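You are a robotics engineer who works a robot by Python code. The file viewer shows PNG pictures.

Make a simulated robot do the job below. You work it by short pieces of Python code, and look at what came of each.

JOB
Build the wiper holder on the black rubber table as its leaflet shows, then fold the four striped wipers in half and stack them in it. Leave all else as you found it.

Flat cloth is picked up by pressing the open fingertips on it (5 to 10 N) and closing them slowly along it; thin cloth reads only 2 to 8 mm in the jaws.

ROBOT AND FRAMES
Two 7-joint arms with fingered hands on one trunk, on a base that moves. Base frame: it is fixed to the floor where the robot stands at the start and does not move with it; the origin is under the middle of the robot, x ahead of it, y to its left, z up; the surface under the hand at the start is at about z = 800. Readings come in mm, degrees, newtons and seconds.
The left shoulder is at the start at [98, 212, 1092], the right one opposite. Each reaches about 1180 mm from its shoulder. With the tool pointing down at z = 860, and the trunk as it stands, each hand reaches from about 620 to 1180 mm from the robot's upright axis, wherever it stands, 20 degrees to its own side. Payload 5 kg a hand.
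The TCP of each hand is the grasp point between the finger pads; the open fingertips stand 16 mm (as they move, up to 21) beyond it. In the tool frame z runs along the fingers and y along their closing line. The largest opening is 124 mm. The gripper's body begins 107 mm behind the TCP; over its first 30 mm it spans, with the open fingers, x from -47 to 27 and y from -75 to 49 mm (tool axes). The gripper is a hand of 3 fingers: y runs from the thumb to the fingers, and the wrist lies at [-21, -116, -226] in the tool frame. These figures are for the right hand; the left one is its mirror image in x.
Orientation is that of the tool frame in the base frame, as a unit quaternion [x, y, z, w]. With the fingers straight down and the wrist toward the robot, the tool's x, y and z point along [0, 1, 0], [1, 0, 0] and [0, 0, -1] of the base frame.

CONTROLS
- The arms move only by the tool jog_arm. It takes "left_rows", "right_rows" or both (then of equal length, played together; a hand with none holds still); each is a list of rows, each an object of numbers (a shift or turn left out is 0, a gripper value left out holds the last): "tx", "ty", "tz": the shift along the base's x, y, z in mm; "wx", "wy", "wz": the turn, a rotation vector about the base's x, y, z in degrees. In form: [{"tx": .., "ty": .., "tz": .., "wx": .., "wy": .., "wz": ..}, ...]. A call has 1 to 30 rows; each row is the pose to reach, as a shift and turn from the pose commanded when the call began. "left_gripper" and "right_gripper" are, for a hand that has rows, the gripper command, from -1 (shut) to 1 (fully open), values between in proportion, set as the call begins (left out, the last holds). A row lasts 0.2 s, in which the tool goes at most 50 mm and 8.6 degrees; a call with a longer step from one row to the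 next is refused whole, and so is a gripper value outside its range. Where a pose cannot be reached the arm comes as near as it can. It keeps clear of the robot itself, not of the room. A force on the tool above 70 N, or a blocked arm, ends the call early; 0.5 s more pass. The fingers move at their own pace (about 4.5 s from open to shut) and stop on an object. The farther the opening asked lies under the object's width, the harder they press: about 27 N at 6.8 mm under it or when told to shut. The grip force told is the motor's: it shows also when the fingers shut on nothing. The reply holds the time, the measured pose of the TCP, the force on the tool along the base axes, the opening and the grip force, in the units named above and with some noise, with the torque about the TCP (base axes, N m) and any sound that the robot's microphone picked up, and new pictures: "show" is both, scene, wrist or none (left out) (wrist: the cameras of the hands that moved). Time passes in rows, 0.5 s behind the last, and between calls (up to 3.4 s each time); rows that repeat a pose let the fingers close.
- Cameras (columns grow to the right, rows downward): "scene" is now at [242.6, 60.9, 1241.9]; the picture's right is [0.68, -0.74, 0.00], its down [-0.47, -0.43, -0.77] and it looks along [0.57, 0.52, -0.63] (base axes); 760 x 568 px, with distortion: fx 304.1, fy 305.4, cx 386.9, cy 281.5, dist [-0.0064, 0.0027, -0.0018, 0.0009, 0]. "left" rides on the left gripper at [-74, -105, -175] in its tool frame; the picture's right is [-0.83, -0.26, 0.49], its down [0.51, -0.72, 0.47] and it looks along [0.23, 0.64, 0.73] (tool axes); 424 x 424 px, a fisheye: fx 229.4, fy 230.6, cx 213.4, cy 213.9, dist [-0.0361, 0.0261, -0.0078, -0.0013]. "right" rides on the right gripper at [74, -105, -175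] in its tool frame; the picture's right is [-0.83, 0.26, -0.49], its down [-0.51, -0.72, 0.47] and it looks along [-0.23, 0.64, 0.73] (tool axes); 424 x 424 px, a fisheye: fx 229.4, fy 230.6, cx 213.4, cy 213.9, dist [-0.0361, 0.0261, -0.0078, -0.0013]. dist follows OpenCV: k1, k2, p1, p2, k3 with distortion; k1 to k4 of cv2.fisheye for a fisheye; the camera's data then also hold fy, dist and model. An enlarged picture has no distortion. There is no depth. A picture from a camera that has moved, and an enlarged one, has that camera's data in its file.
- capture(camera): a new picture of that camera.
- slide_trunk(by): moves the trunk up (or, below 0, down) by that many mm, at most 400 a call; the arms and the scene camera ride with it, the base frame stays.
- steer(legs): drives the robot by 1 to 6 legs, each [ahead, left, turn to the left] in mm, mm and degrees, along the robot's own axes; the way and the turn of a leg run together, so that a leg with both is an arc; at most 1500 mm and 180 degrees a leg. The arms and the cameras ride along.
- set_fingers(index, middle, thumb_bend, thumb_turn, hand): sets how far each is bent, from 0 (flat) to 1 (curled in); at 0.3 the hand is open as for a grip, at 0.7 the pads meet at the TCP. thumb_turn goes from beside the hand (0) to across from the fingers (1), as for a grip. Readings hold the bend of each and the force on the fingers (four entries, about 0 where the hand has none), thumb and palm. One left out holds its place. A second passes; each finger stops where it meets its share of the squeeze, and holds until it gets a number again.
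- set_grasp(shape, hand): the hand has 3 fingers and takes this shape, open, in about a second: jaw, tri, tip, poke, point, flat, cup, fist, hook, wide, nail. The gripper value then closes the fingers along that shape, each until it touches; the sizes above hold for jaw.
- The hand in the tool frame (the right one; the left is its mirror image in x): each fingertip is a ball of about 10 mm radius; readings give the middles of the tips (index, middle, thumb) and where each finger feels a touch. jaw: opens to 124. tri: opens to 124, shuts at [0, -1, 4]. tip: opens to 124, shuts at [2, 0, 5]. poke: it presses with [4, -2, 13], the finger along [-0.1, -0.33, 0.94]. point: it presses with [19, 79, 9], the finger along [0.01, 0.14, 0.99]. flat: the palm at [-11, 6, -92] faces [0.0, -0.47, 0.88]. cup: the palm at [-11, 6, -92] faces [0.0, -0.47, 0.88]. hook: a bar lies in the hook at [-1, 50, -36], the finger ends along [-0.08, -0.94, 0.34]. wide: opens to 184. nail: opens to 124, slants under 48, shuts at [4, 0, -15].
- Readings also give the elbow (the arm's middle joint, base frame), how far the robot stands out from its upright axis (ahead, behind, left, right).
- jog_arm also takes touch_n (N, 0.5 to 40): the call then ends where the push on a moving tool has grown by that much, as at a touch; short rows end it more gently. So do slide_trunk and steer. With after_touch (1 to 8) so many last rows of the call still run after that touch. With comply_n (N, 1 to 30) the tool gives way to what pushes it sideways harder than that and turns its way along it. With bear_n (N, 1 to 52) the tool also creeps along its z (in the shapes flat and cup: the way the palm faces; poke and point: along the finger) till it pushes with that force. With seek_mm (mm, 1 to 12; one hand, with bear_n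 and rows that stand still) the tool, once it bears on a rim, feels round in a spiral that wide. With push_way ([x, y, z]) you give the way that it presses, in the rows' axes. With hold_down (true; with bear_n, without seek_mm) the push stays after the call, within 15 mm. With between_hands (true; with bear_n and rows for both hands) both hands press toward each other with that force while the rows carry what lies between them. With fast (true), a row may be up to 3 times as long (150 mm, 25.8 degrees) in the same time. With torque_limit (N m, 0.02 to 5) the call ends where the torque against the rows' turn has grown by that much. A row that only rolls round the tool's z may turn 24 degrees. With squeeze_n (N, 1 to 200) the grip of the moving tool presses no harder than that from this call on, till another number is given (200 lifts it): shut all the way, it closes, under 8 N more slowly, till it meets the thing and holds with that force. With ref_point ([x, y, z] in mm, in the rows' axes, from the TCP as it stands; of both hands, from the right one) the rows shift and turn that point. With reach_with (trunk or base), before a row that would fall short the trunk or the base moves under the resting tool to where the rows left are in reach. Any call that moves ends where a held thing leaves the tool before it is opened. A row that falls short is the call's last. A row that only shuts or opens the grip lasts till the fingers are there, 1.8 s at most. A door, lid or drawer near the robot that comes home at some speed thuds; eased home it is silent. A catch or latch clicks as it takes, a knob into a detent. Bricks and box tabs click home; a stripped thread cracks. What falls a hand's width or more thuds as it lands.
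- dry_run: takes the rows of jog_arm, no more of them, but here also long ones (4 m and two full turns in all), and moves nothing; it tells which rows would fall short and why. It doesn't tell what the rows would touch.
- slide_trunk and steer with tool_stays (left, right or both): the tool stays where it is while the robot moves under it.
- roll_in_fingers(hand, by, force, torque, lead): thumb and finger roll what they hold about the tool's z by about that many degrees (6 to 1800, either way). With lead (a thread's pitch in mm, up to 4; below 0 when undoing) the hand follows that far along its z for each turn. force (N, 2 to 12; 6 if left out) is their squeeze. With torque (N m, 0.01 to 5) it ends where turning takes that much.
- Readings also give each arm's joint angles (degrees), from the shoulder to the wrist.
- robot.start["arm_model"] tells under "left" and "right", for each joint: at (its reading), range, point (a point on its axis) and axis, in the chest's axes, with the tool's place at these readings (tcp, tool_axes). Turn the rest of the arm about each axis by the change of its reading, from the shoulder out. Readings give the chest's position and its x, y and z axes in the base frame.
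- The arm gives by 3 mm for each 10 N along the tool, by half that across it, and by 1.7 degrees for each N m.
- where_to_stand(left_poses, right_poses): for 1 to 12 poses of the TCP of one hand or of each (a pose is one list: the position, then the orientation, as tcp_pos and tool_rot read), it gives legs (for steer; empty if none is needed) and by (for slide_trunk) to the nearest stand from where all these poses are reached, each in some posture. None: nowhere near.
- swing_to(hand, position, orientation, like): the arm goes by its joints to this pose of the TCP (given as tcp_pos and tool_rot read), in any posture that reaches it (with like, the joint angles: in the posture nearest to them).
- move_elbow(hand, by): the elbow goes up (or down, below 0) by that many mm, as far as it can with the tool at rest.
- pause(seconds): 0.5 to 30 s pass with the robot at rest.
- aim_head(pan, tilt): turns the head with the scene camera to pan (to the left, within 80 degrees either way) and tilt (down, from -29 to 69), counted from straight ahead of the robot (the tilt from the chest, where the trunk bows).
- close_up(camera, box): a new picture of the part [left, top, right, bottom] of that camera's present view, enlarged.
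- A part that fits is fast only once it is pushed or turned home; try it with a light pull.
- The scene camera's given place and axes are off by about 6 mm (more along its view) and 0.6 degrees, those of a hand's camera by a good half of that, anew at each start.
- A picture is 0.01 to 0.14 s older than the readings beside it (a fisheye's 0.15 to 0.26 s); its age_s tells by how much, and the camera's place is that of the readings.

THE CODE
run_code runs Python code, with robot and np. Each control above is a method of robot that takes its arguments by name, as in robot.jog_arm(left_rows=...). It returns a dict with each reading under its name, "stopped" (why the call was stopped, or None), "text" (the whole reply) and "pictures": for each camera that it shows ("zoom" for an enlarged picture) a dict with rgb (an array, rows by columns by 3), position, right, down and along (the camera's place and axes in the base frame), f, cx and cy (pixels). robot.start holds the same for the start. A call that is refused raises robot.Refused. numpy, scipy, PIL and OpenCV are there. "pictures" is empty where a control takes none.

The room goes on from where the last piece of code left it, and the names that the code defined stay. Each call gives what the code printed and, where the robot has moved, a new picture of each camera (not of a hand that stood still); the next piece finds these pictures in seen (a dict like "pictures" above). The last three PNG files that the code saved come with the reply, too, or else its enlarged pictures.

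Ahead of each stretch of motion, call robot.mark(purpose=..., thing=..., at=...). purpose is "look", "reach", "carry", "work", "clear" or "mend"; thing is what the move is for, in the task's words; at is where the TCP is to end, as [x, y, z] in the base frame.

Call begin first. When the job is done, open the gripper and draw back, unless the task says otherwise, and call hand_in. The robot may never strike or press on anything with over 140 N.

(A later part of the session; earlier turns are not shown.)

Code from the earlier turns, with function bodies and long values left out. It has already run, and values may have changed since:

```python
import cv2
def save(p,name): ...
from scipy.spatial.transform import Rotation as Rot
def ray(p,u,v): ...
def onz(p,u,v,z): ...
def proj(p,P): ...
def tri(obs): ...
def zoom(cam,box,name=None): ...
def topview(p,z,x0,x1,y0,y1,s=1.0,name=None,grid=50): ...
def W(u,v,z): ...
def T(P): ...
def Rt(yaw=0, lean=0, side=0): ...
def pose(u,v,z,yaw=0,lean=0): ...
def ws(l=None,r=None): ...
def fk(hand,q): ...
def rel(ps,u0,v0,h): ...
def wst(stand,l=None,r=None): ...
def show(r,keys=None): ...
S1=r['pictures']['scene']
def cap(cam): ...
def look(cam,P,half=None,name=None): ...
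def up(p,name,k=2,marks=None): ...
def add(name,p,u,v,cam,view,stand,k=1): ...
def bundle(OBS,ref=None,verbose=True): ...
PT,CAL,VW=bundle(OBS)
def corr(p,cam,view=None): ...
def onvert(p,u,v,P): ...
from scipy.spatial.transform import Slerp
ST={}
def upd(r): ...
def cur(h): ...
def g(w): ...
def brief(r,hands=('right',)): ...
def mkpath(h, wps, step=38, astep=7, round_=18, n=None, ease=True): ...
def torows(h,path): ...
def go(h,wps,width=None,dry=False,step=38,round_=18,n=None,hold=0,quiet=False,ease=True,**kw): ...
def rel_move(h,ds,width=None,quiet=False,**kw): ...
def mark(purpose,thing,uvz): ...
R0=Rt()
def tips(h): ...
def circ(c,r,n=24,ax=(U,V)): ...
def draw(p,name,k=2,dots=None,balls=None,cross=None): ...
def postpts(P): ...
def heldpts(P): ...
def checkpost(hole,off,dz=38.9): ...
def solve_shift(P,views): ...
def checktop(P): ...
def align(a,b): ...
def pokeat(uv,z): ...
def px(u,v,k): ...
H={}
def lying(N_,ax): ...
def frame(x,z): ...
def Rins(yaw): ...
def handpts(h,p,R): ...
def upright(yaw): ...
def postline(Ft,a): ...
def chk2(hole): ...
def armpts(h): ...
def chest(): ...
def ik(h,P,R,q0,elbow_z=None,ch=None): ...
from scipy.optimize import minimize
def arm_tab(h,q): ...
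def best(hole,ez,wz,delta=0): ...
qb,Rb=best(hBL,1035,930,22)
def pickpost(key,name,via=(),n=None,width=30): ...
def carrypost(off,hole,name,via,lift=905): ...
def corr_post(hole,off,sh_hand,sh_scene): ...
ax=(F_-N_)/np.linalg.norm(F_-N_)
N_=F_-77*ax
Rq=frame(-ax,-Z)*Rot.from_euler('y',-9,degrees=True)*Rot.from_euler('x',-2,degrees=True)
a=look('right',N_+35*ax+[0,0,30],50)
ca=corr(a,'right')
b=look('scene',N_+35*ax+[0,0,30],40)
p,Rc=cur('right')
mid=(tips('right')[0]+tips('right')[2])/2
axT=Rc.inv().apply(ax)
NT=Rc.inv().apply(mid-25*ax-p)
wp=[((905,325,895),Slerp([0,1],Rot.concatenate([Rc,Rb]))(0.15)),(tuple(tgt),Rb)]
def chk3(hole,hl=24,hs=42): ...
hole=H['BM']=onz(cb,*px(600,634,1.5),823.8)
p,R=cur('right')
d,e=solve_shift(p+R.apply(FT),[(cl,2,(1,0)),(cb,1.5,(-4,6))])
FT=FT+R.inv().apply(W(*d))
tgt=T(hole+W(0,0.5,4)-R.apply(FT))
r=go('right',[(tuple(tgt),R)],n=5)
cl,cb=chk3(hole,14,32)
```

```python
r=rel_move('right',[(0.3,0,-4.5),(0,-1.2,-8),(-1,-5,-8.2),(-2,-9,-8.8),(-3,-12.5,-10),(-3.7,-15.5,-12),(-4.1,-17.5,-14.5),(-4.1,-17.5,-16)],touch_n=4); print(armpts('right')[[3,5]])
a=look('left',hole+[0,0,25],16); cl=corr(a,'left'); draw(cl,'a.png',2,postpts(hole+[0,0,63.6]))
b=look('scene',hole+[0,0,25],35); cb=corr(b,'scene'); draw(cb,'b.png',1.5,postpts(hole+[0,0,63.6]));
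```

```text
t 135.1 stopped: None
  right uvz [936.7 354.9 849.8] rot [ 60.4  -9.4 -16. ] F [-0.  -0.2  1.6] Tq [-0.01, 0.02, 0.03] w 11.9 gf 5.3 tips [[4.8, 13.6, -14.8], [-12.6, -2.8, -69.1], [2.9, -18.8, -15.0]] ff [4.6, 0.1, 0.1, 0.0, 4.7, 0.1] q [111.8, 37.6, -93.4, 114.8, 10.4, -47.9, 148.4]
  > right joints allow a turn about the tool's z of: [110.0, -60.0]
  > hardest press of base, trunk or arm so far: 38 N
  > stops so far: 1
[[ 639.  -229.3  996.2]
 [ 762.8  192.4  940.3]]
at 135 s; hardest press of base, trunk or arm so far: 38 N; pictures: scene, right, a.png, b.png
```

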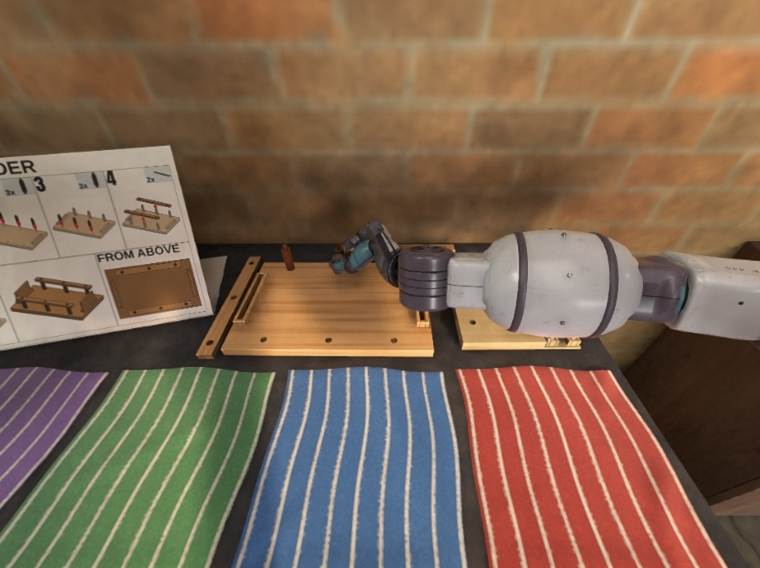

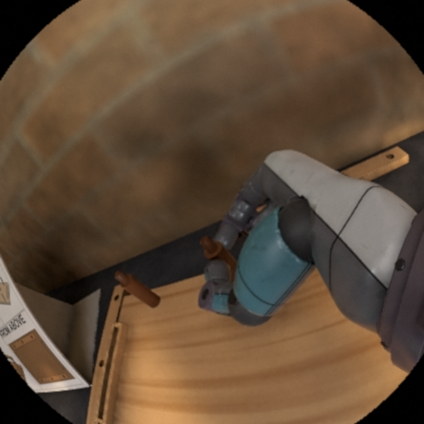

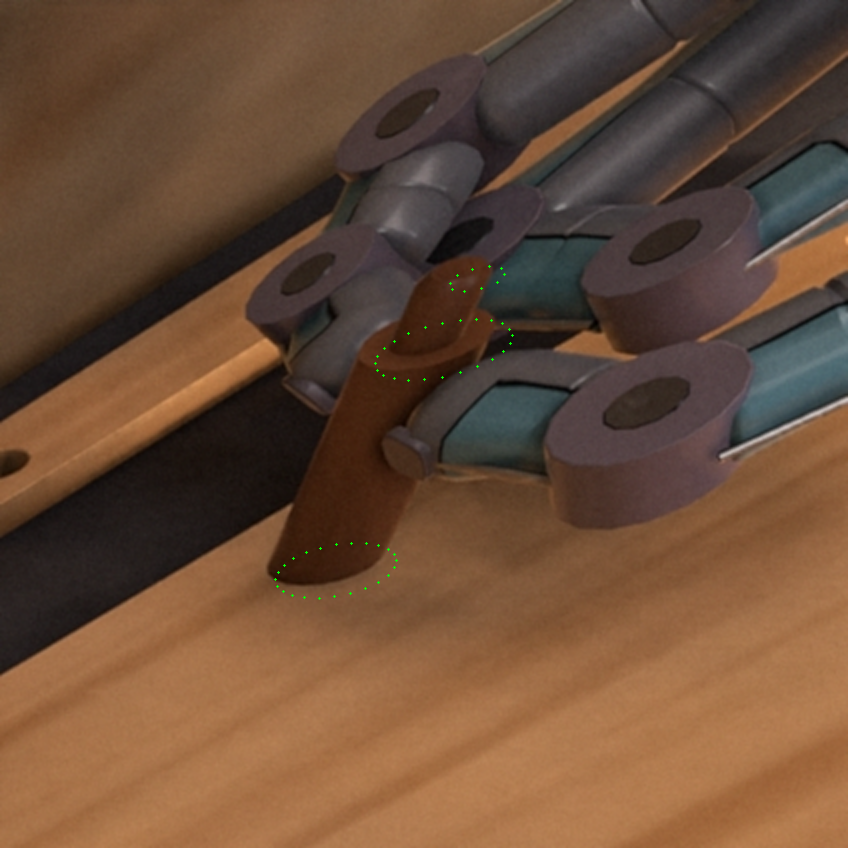

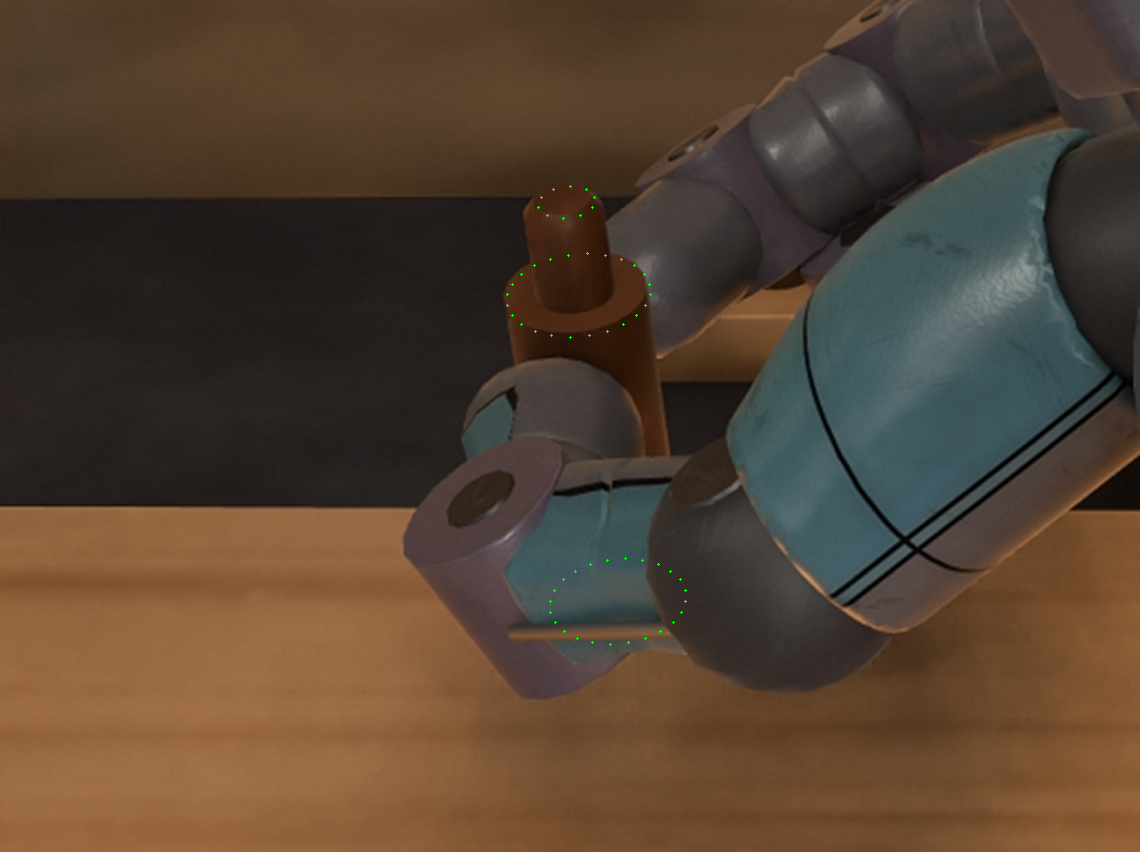

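```python
p,R=cur('right'); pt=T(p); bz=T(R.apply([0,0,-1]))
mark('clear','post 2',(890,270,950))
r=rel_move('right',[(0,0,0)],width=32,quiet=True)
Rm=Slerp([0,1],Rot.concatenate([R,R0]))(0.5)
r=go('right',[(tuple(pt+bz*22+[0,0,8]),R),(tuple(pt+bz*40+[0,0,50]),R),((885,250,950),Rm)],step=28,round_=8,quiet=True); print(armpts('right')[[3,5]])
r=upd(robot.set_grasp(shape='jaw',hand='right'))
def findhole(p,P,rad=5.7,k=4):
    # fit the hole's outline on the plane z=P[2] by its dark-to-light edge
    g_=cv2.GaussianBlur(p['rgb'].astype(np.float32).sum(2),(0,0),0.8)
    from scipy.ndimage import map_coordinates
    def score(c):
        C=np.array([c[0],c[1],P[2]]); a=proj(p,circ(C,rad-0.6,40)); b=proj(p,circ(C,rad+0.6,40))
        va=map_coordinates(g_,[a[:,1],a[:,0]],order=1); vb=map_coordinates(g_,[b[:,1],b[:,0]],order=1)
        return -np.mean(np.clip(np.log(vb+1)-np.log(va+1),-.5,.5))
    best=min(((score(P[:2]+[dx,dy]),dx,dy) for dx in np.arange(-7,7.1,.7) for dy in np.arange(-7,7.1,.7)))
    s=minimize(score,P[:2]+best[1:],method='Nelder-Mead',options=dict(xatol=.02,initial_simplex=P[:2]+best[1:]+np.array([[0,0],[.5,0],[0,.5]])))
    return np.r_[s.x,P[2]],-s.fun
def remeasure(keys,cam='scene'):
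    for k in keys:
        z=corr(look(cam,H[k],40),cam); X,s=findhole(z,H[k]); print(k,T(X),'moved',T(X-H[k])[:2],'score',round(s,2))
        if s>0.25: H[k]=X
remeasure(['BR','FL','FM','FR'])
s_b=look('scene',W(850,345,824),125,'c.png')
```

```text
[[ 602.2 -278.9 1186.8]
 [ 742.1  137.5 1128.6]]
BR [927.4 236.5 823.8] moved [-2.3  1.5] score 0.38
FL [739.5 456.7 823.8] moved [-3.6  0.2] score 0.46
FM [738.9 347.2 823.8] moved [-3.   0.3] score 0.45
FR [738.  237.8 823.8] moved [-2.6  0.5] score 0.45
at 140 s; hardest press of base, trunk or arm so far: 38 N; pictures: scene, right, c.png
```

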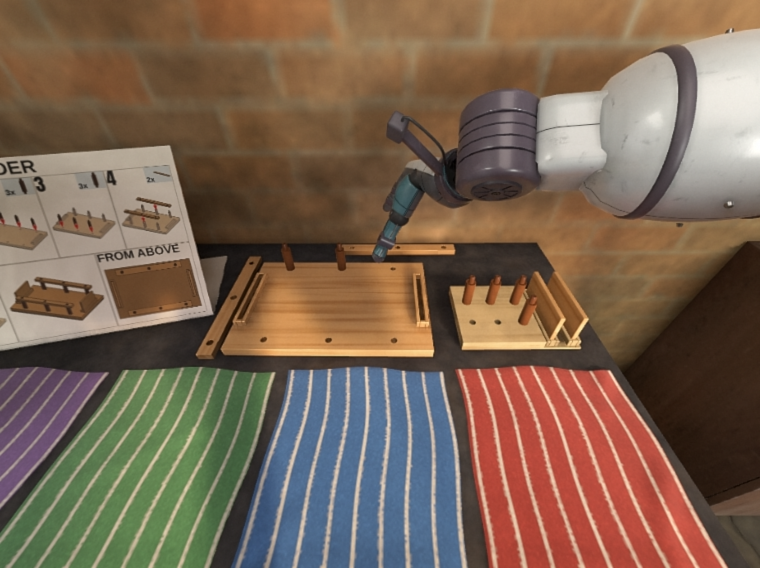

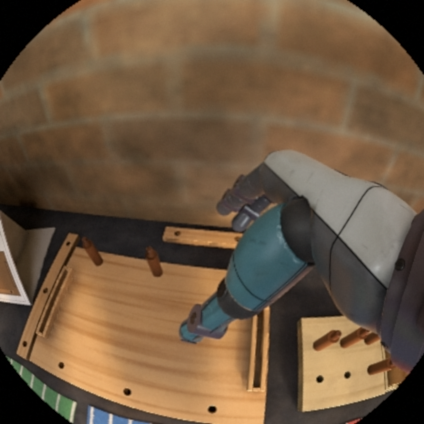

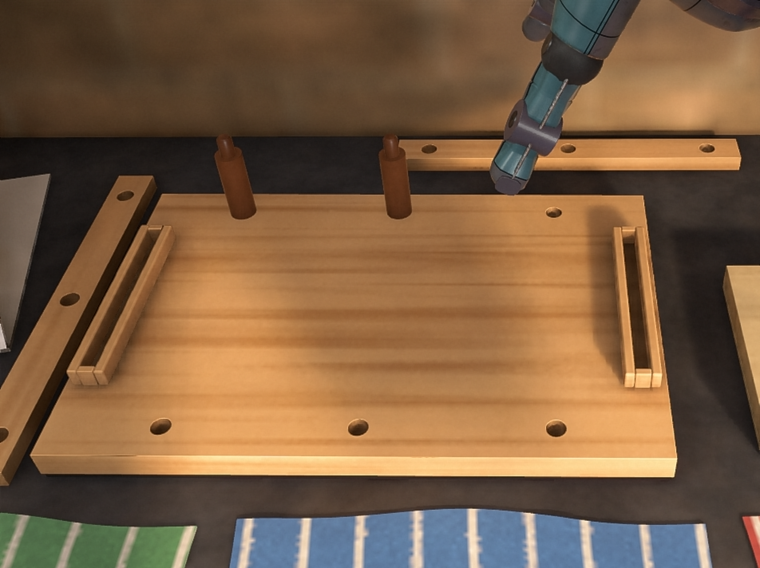

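```python
print(ST['robot x, y, heading'],ST['chest position'],ST['chest axes'],cap('scene')['position'],S1['position'])
for k,zz in (('pFL',822.2),('pFM',822.2),('rBM',814.5),('rBR',814.5),('rLM',814.5),('rLF',814.5)):
    P=PT[k].copy();P[2]=zz
    for cam in ('scene','right'):
        if cam=='right' and k[0]=='r': continue
        z=corr(look(cam,P,40 if cam=='scene' else 25),cam); X,s=findhole(z,P,5.7 if k[0]=='p' else 6.6); print(k,cam,T(X),'moved',T(X-P)[:2],round(s,2))
z=corr(look('scene',W(810,45,850),55),'scene'); draw(z,'a.png',1.5,np.vstack([postpts(PT[k]) for k in ('pFR','pBL','pBM','pBR')]));
```

```text
[109.2, 270.4, 10.0] [186.7, 285.9, 1106.4] [[0.7984, 0.1456, -0.5842], [-0.1794, 0.9838, 0.0], [0.5747, 0.1048, 0.8116]] [ 366.4  318.7 1240.7] [ 367.2  318.8 1237.9]
pFL scene [779.   97.3 822.2] moved [-1.  -0.3] 0.43
pFL right [781.1  96.  822.2] moved [ 1.1 -1.6] 0.5
pFM scene [779.2  52.5 822.2] moved [-1.  -0.3] 0.45
pFM right [781.3  51.2 822.2] moved [ 1.1 -1.6] 0.5
rBM scene [1020.7  224.3  814.5] moved [0.5 0.6] 0.22
rBR scene [1021.   114.9  814.5] moved [0.4 0.6] 0.23
rLM scene [850.  552.3 814.5] moved [-0.7 -0.1] 0.33
rLF scene [959.4 552.7 814.5] moved [-0.7 -0.1] 0.28
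at 140 s; hardest press of base, trunk or arm so far: 38 N; pictures: a.png
```

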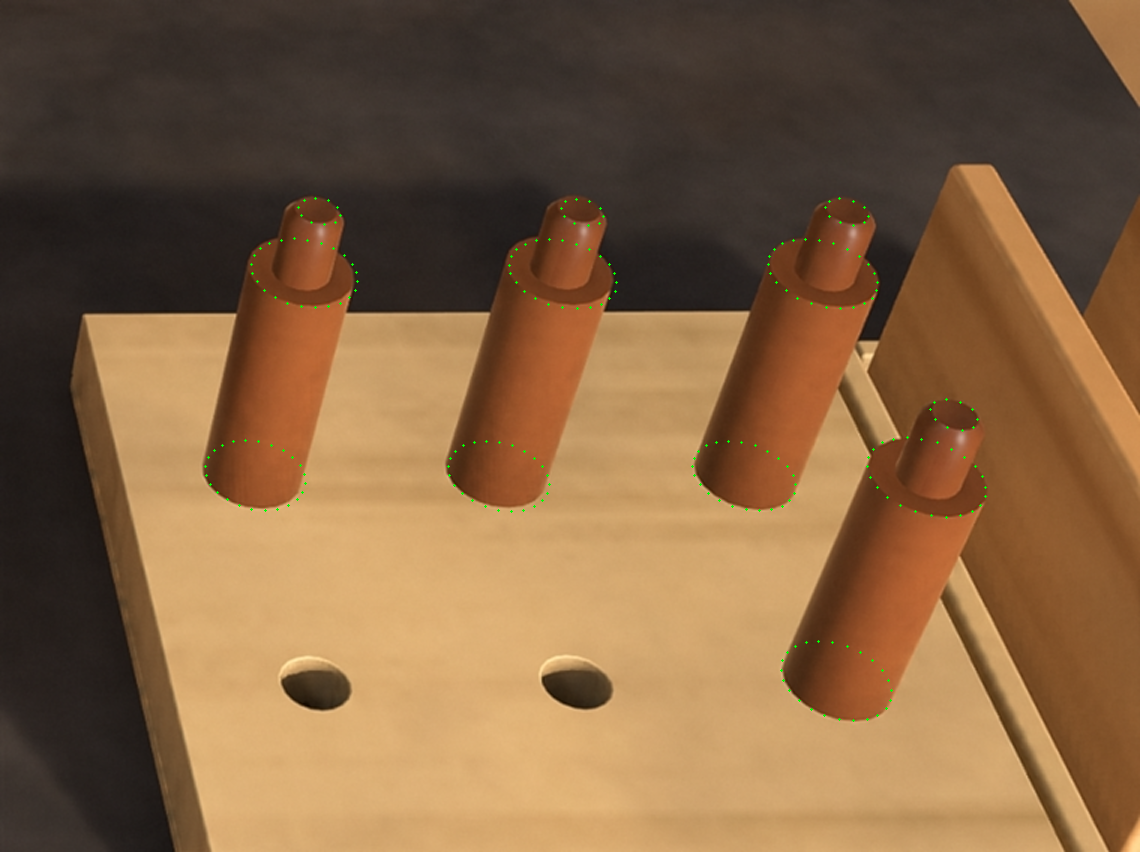

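```python
def pickpost(key,name,via=(),n=None,width=30,sq=10):
    pf=T(PT[key]); gx,gy=pf[0]-1.0,pf[1]+3.3
    mark('reach',name,(gx,gy,861))
    r=go('right',list(via)+[((gx,gy+6,925),R0),((gx,gy,900),R0),((gx,gy,861),R0)],width=width,step=30,round_=7,n=n,squeeze_n=sq,quiet=True)
    print('at post',T(r['right_tcp_pos']),'F',T(r['right_wrist_force']),r['right_gripper_width'],r['stopped'])
    if r['stopped'] or np.linalg.norm(r['right_wrist_force'])>3: brief(r); return None
    r=rel_move('right',[(0,0,0)],width=0)
    p=T(cur('right')[0]); return np.r_[pf[:2]-p[:2],p[2]-822.2]
off=pickpost('pFR','post 3',via=[((815,110,945),R0)],n=19); print(off)
if off is not None and ST['right_gripper_width']>3:
    ca,cb=carrypost(off,H['BR'],'post 3',[(780,70,915),(810,150,918)],lift=895)
```

```text
at post [779.4  10.8 861.1] F [ 0.  -0.4  0.2] 29.7 None
t 146.4 stopped: None
  right uvz [779.5  10.8 861.6] rot [-0.2 -0.1 -0.3] F [ 0.7 -0.4  0.9] Tq [0.02, 0.0, 0.03] w 6.9 gf 7.1 tips [[8.7, 11.7, 5.6], [-14.5, 13.5, 4.8], [-0.1, -16.3, 2.8]] ff [3.6, 4.5, 0.1, 0.0, 5.6, 0.0] q [143.7, 67.9, -110.8, 135.8, 55.5, -70.1, 75.6]
  > right joints allow a turn about the tool's z of: [100.0, -240.0]
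  > hardest press of base, trunk or arm so far: 38 N
  > stops so far: 1
[ 0.9 -2.9 39.4]
t 149.5 stopped: None
  right uvz [926.7 239.9 881.2] rot [-0.2  0.   0.2] F [-0.2 -0.3 -0.2] Tq [0.05, -0.03, 0.03] w 7.9 gf 6.3 tips [[8.3, 11.4, 5.2], [-15.9, 11.8, 4.5], [1.3, -15.5, 3.0]] ff [3.9, 4.2, 0.0, 0.1, 5.8, 0.0] q [139.5, 32.2, -105.1, 109.7, 60.9, -72.2, 84.4]
  > right joints allow a turn about the tool's z of: [110.0, -230.0]
  > hardest press of base, trunk or arm so far: 38 N
  > stops so far: 1
at 150 s; hardest press of base, trunk or arm so far: 38 N; pictures: scene, right, a.png, b.png
```

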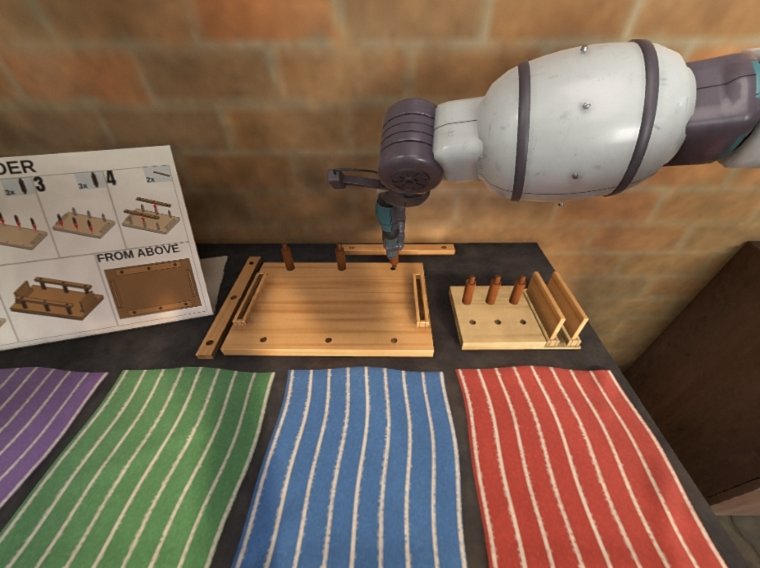

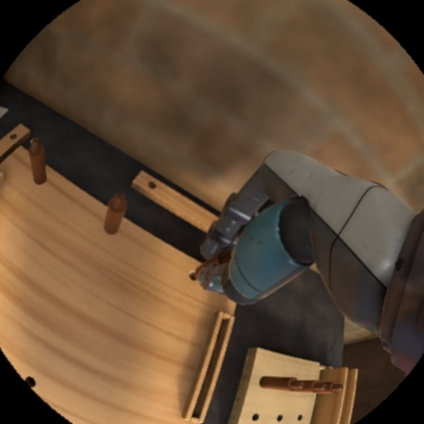

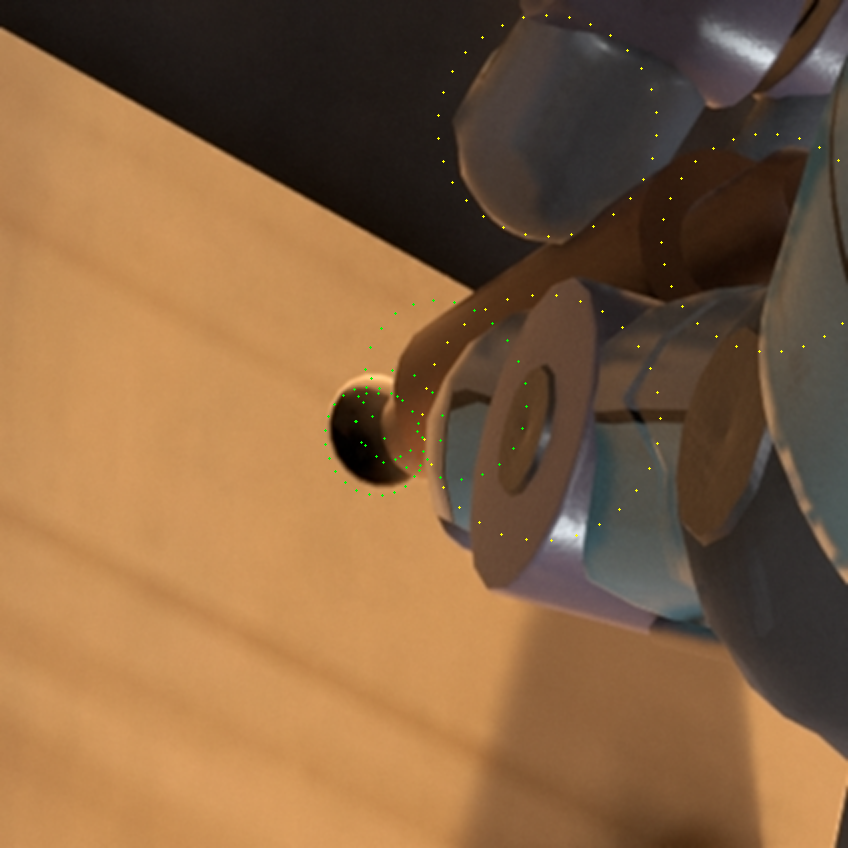

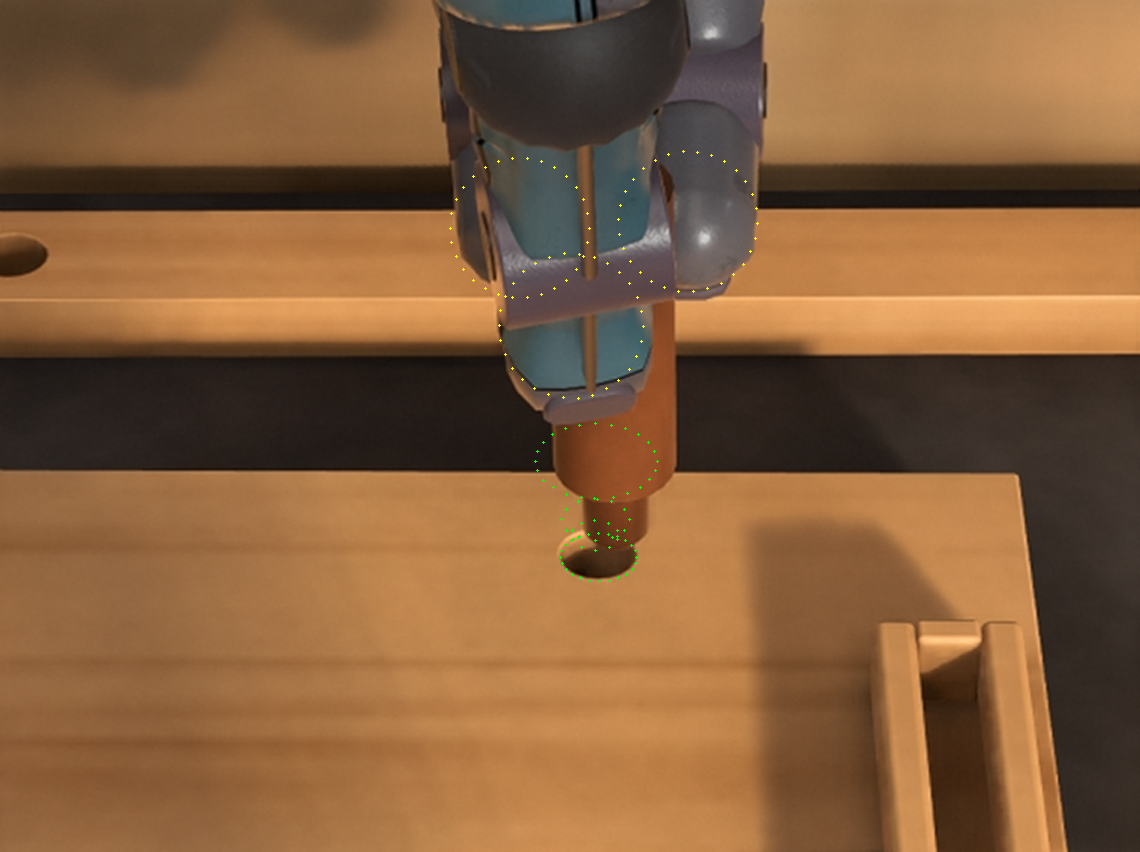

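```python
def seat(hole,off,c,name):
    mark('work',name,T(cur('right')[0])+[c[0],c[1],-19])
    r=rel_move('right',[(c[0],c[1],-z) for z in (1.5,5,9,13,17,20,22,24)],touch_n=4)
    print('depth vs seated',T(r['right_tcp_pos'])[2]-(823.8+off[2]))
    return r
c=corr_post(H['BR'],off,(23,22),(18,0))
r=seat(H['BR'],off,c,'post 3')
ca,cb=checkpost(H['BR'],off,off[2])
```

```text
shift [-1.6 -2.7  1.3] [-0.  0.  0. -0.] corr [ 1.4  2.1 -8.3]
t 151.7 stopped: stopped in row 8 (right hand): the force on the tool changed by as much as was asked; the commanded pose now lies on the row's line, as far along as the tool got
  right uvz [928.4 242.4 862.1] rot [-0.2 -0.1  0.4] F [ 0.8 -0.7  0.5] Tq [0.02, 0.04, 0.04] w 8.6 gf 10.1 tips [[9.1, 9.4, 5.4], [-15.6, 12.1, 4.1], [1.3, -15.5, 3.0]] ff [5.2, 6.4, 0.1, 0.0, 7.9, 0.0] q [138.3, 31.7, -106.1, 109.4, 59.1, -71.4, 85.5]
  > right joints allow a turn about the tool's z of: [110.0, -230.0]
  > hardest press of base, trunk or arm so far: 38 N
  > stops so far: 1
  > stopped in row 8 (right hand): the force on the tool changed by as much as was asked; the commanded pose now lies on the row's line, as far along as the tool got
depth vs seated -1.099999999999909
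at 152 s; hardest press of base, trunk or arm so far: 38 N; pictures: scene, right, a.png, b.png
```

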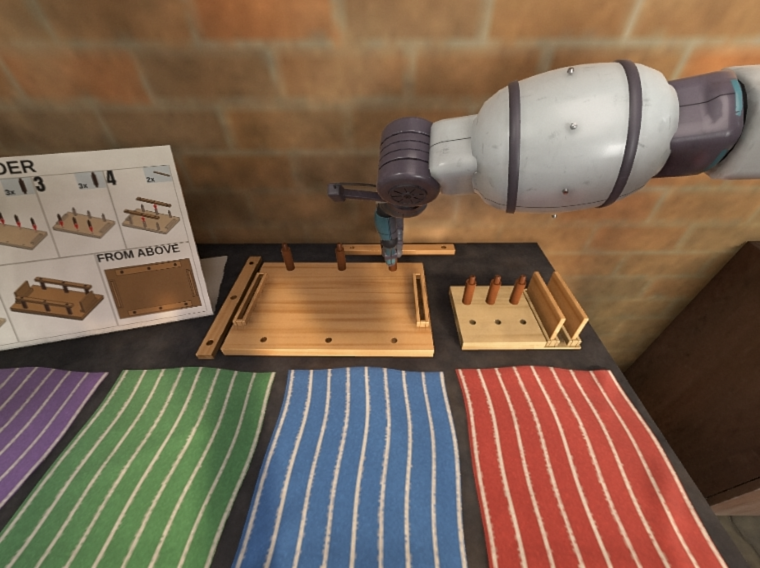

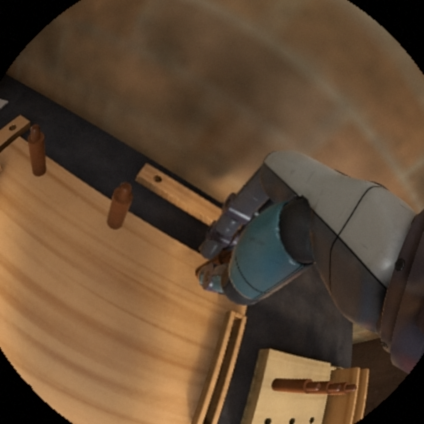

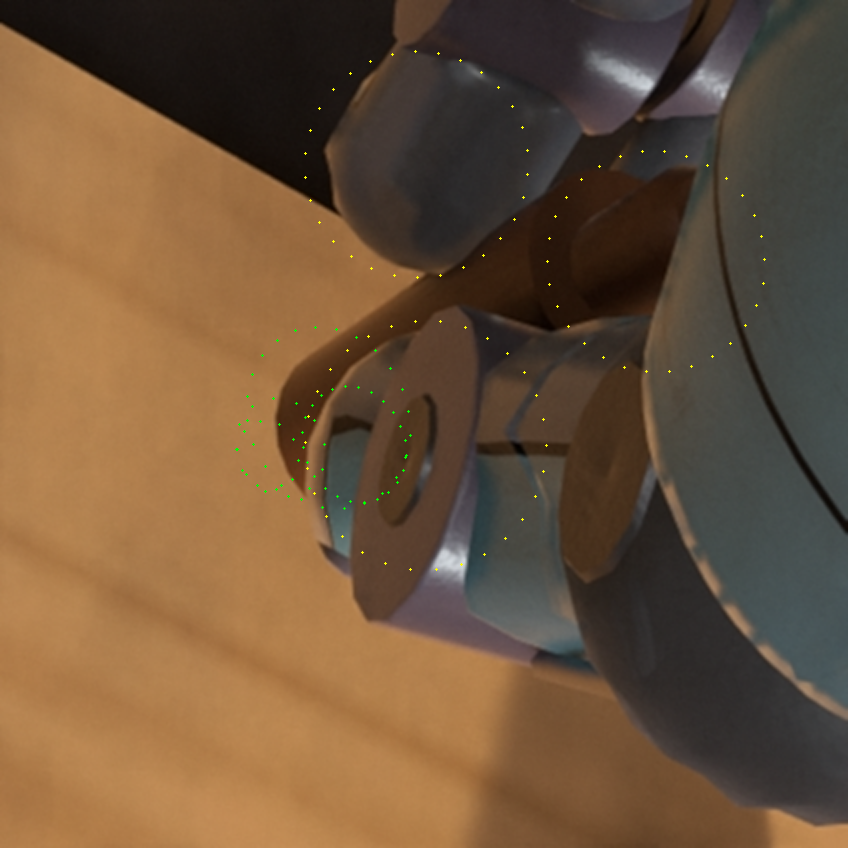

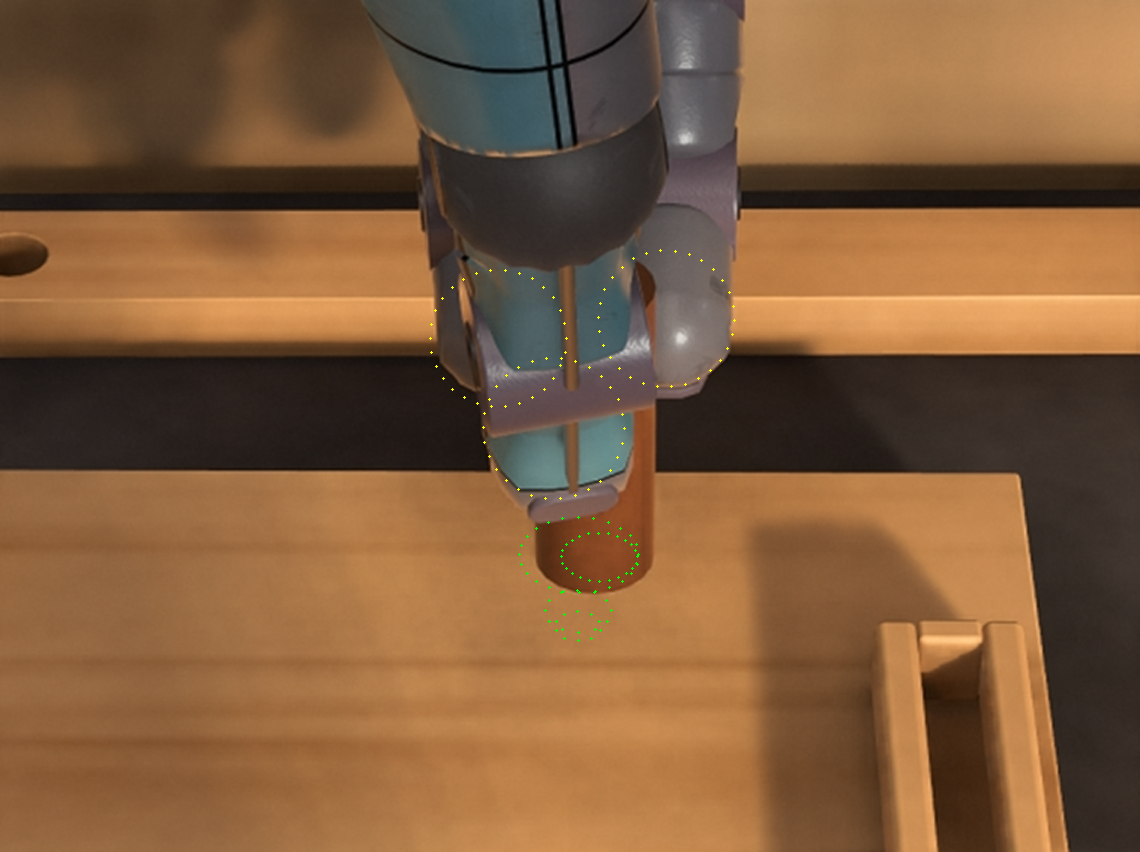

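```python
def letgo(name):
    p=T(cur('right')[0]); mark('clear',name,(p[0],p[1],910))
    rel_move('right',[(0,0,0)],width=30,quiet=True); return p
BIAS=np.array([-1.5,-1.8,0])
p=letgo('post 3')
off=pickpost('pBL','post 4',via=[((p[0],p[1],905),R0),((p[0]-25,p[1]-35,930),R0)]); print(off)
if off is not None and ST['right_gripper_width']>3:
    off=off+BIAS
    ca,cb=carrypost(off,H['FL'],'post 4',[(815,160,912),(765,370,912)],lift=892)
```

```text
at post [828.7 100.7 861. ] F [ 0.2 -0.   0.4] 31.0 None
t 157.5 stopped: None
  right uvz [828.6 100.7 861.2] rot [ 0.3 -0.  -0.3] F [ 0.2 -0.   0.5] Tq [-0.03, 0.06, 0.02] w 8.9 gf 7.0 tips [[9.5, 13.7, 4.4], [-15.8, 12.1, 5.5], [-0.2, -13.7, 3.9]] ff [3.3, 3.2, 0.0, 0.0, 6.1, 0.0] q [140.5, 53.3, -108.1, 128.9, 55.6, -72.0, 83.6]
  > right joints allow a turn about the tool's z of: [100.0, -240.0]
  > hardest press of base, trunk or arm so far: 38 N
  > stops so far: 1
[ 1.5 -2.8 39. ]
t 161.1 stopped: None
  right uvz [739.7 461.5 881.4] rot [-0.2  0.   0.2] F [ 0.1 -0.3 -0.2] Tq [0.05, 0.03, 0.06] w 8.6 gf 7.5 tips [[9.5, 13.7, 4.4], [-15.8, 12.1, 5.5], [-0.2, -13.7, 3.9]] ff [3.3, 4.5, 0.0, 0.0, 6.6, 0.0] q [140.3, 5.9, -100.5, 115.8, 64.4, -88.7, 111.9]
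  > right joints allow a turn about the tool's z of: [100.0, -260.0]
  > hardest press of base, trunk or arm so far: 38 N
  > stops so far: 1
at 161 s; hardest press of base, trunk or arm so far: 38 N; pictures: scene, right, a.png, b.png
```

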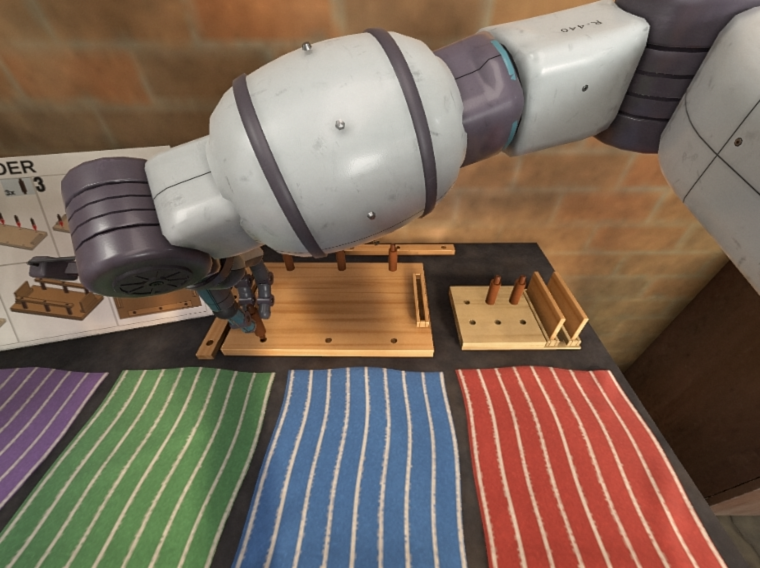

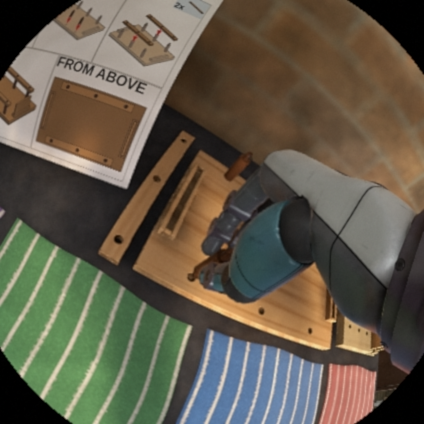

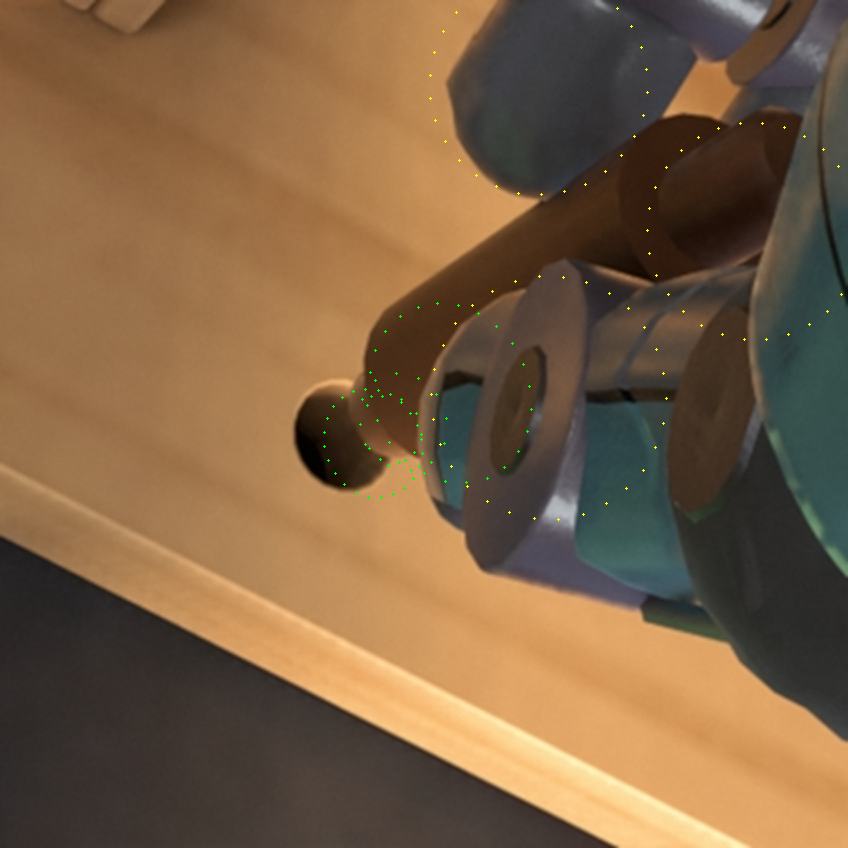

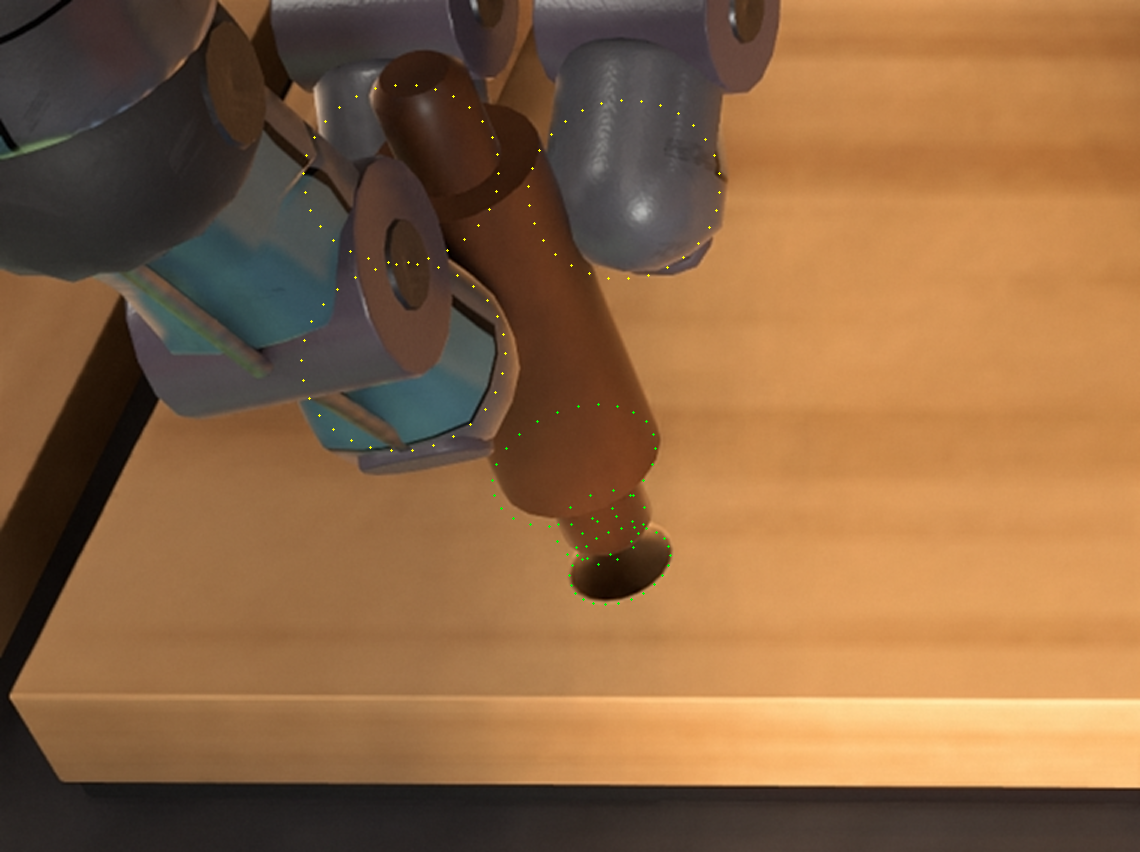

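```python
c=corr_post(H['FL'],off,(24,-1),(6,-8))
r=seat(H['FL'],off,c,'post 4')
if T(r['right_tcp_pos'])[2]-(823.8+off[2])<1.5:
    p=letgo('post 4')
    off=pickpost('pBM','post 5',via=[((p[0],p[1],905),R0),((p[0]+10,p[1]-40,930),R0)]); print(off)
    remeasure(['FM','FR'])
    if off is not None and ST['right_gripper_width']>3:
        off=off+BIAS
        ca,cb=carrypost(off,H['FM'],'post 5',[(815,120,912),(765,280,912)],lift=892)
```

```text
shift [-0.1 -1.5  2.2] [-0.3  0.2  0.1 -0.4] corr [-0.   1.2 -9.8]
t 163.3 stopped: stopped in row 8 (right hand): the force on the tool changed by as much as was asked; the commanded pose now lies on the row's line, as far along as the tool got
  right uvz [739.9 462.6 862. ] rot [-0.1 -0.1  0.2] F [ 0.3 -0.2  0.8] Tq [0.01, 0.04, 0.03] w 6.9 gf 9.4 tips [[7.9, 12.5, 3.9], [-16.1, 10.8, 4.6], [0.5, -14.7, 4.1]] ff [5.0, 5.4, 0.1, 0.0, 7.2, 0.0] q [138.7, 5.6, -101.6, 115.7, 62.4, -88.5, 112.6]
  > right joints allow a turn about the tool's z of: [70.0, -260.0]
  > hardest press of base, trunk or arm so far: 38 N
  > stops so far: 1
  > stopped in row 8 (right hand): the force on the tool changed by as much as was asked; the commanded pose now lies on the row's line, as far along as the tool got
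depth vs seated -0.7999999999999545
at post [828.8  56.6 861.3] F [ 0.4 -0.3  0.2] 29.0 None
t 171.0 stopped: None
  right uvz [828.8  56.9 860.9] rot [-0.2  0.  -0.2] F [ 0.1 -0.3  0.6] Tq [0.04, 0.04, 0.05] w 6.9 gf 7.2 tips [[9.8, 13.9, 4.8], [-16.5, 14.8, 5.1], [-0.4, -12.8, 4.1]] ff [3.1, 3.3, 0.0, 0.1, 6.1, 0.0] q [139.2, 59.0, -106.8, 129.1, 55.6, -70.9, 77.9]
  > right joints allow a turn about the tool's z of: [100.0, -230.0]
  > hardest press of base, trunk or arm so far: 38 N
  > stops so far: 1
[ 1.  -3.6 38.7]
FM [738.9 347.2 823.8] moved [0. 0.] score 0.45
FR [738.1 237.8 823.8] moved [0.1 0. ] score 0.44
t 174.2 stopped: None
  right uvz [739.5 352.3 881.9] rot [ 0.3 -0.   0.1] F [ 0.1 -0.3  0.1] Tq [0.03, 0.04, 0.05] w 7.6 gf 7.1 tips [[7.2, 13.1, 5.5], [-16.5, 14.8, 5.1], [-0.3, -14.3, 4.4]] ff [4.2, 3.5, 0.0, 0.0, 6.1, 0.1] q [139.4, 20.0, -100.7, 127.1, 61.2, -88.7, 109.4]
  > right joints allow a turn about the tool's z of: [70.0, -260.0]
  > hardest press of base, trunk or arm so far: 38 N
  > stops so far: 1
at 174 s; hardest press of base, trunk or arm so far: 38 N; pictures: scene, right, a.png, b.png
```

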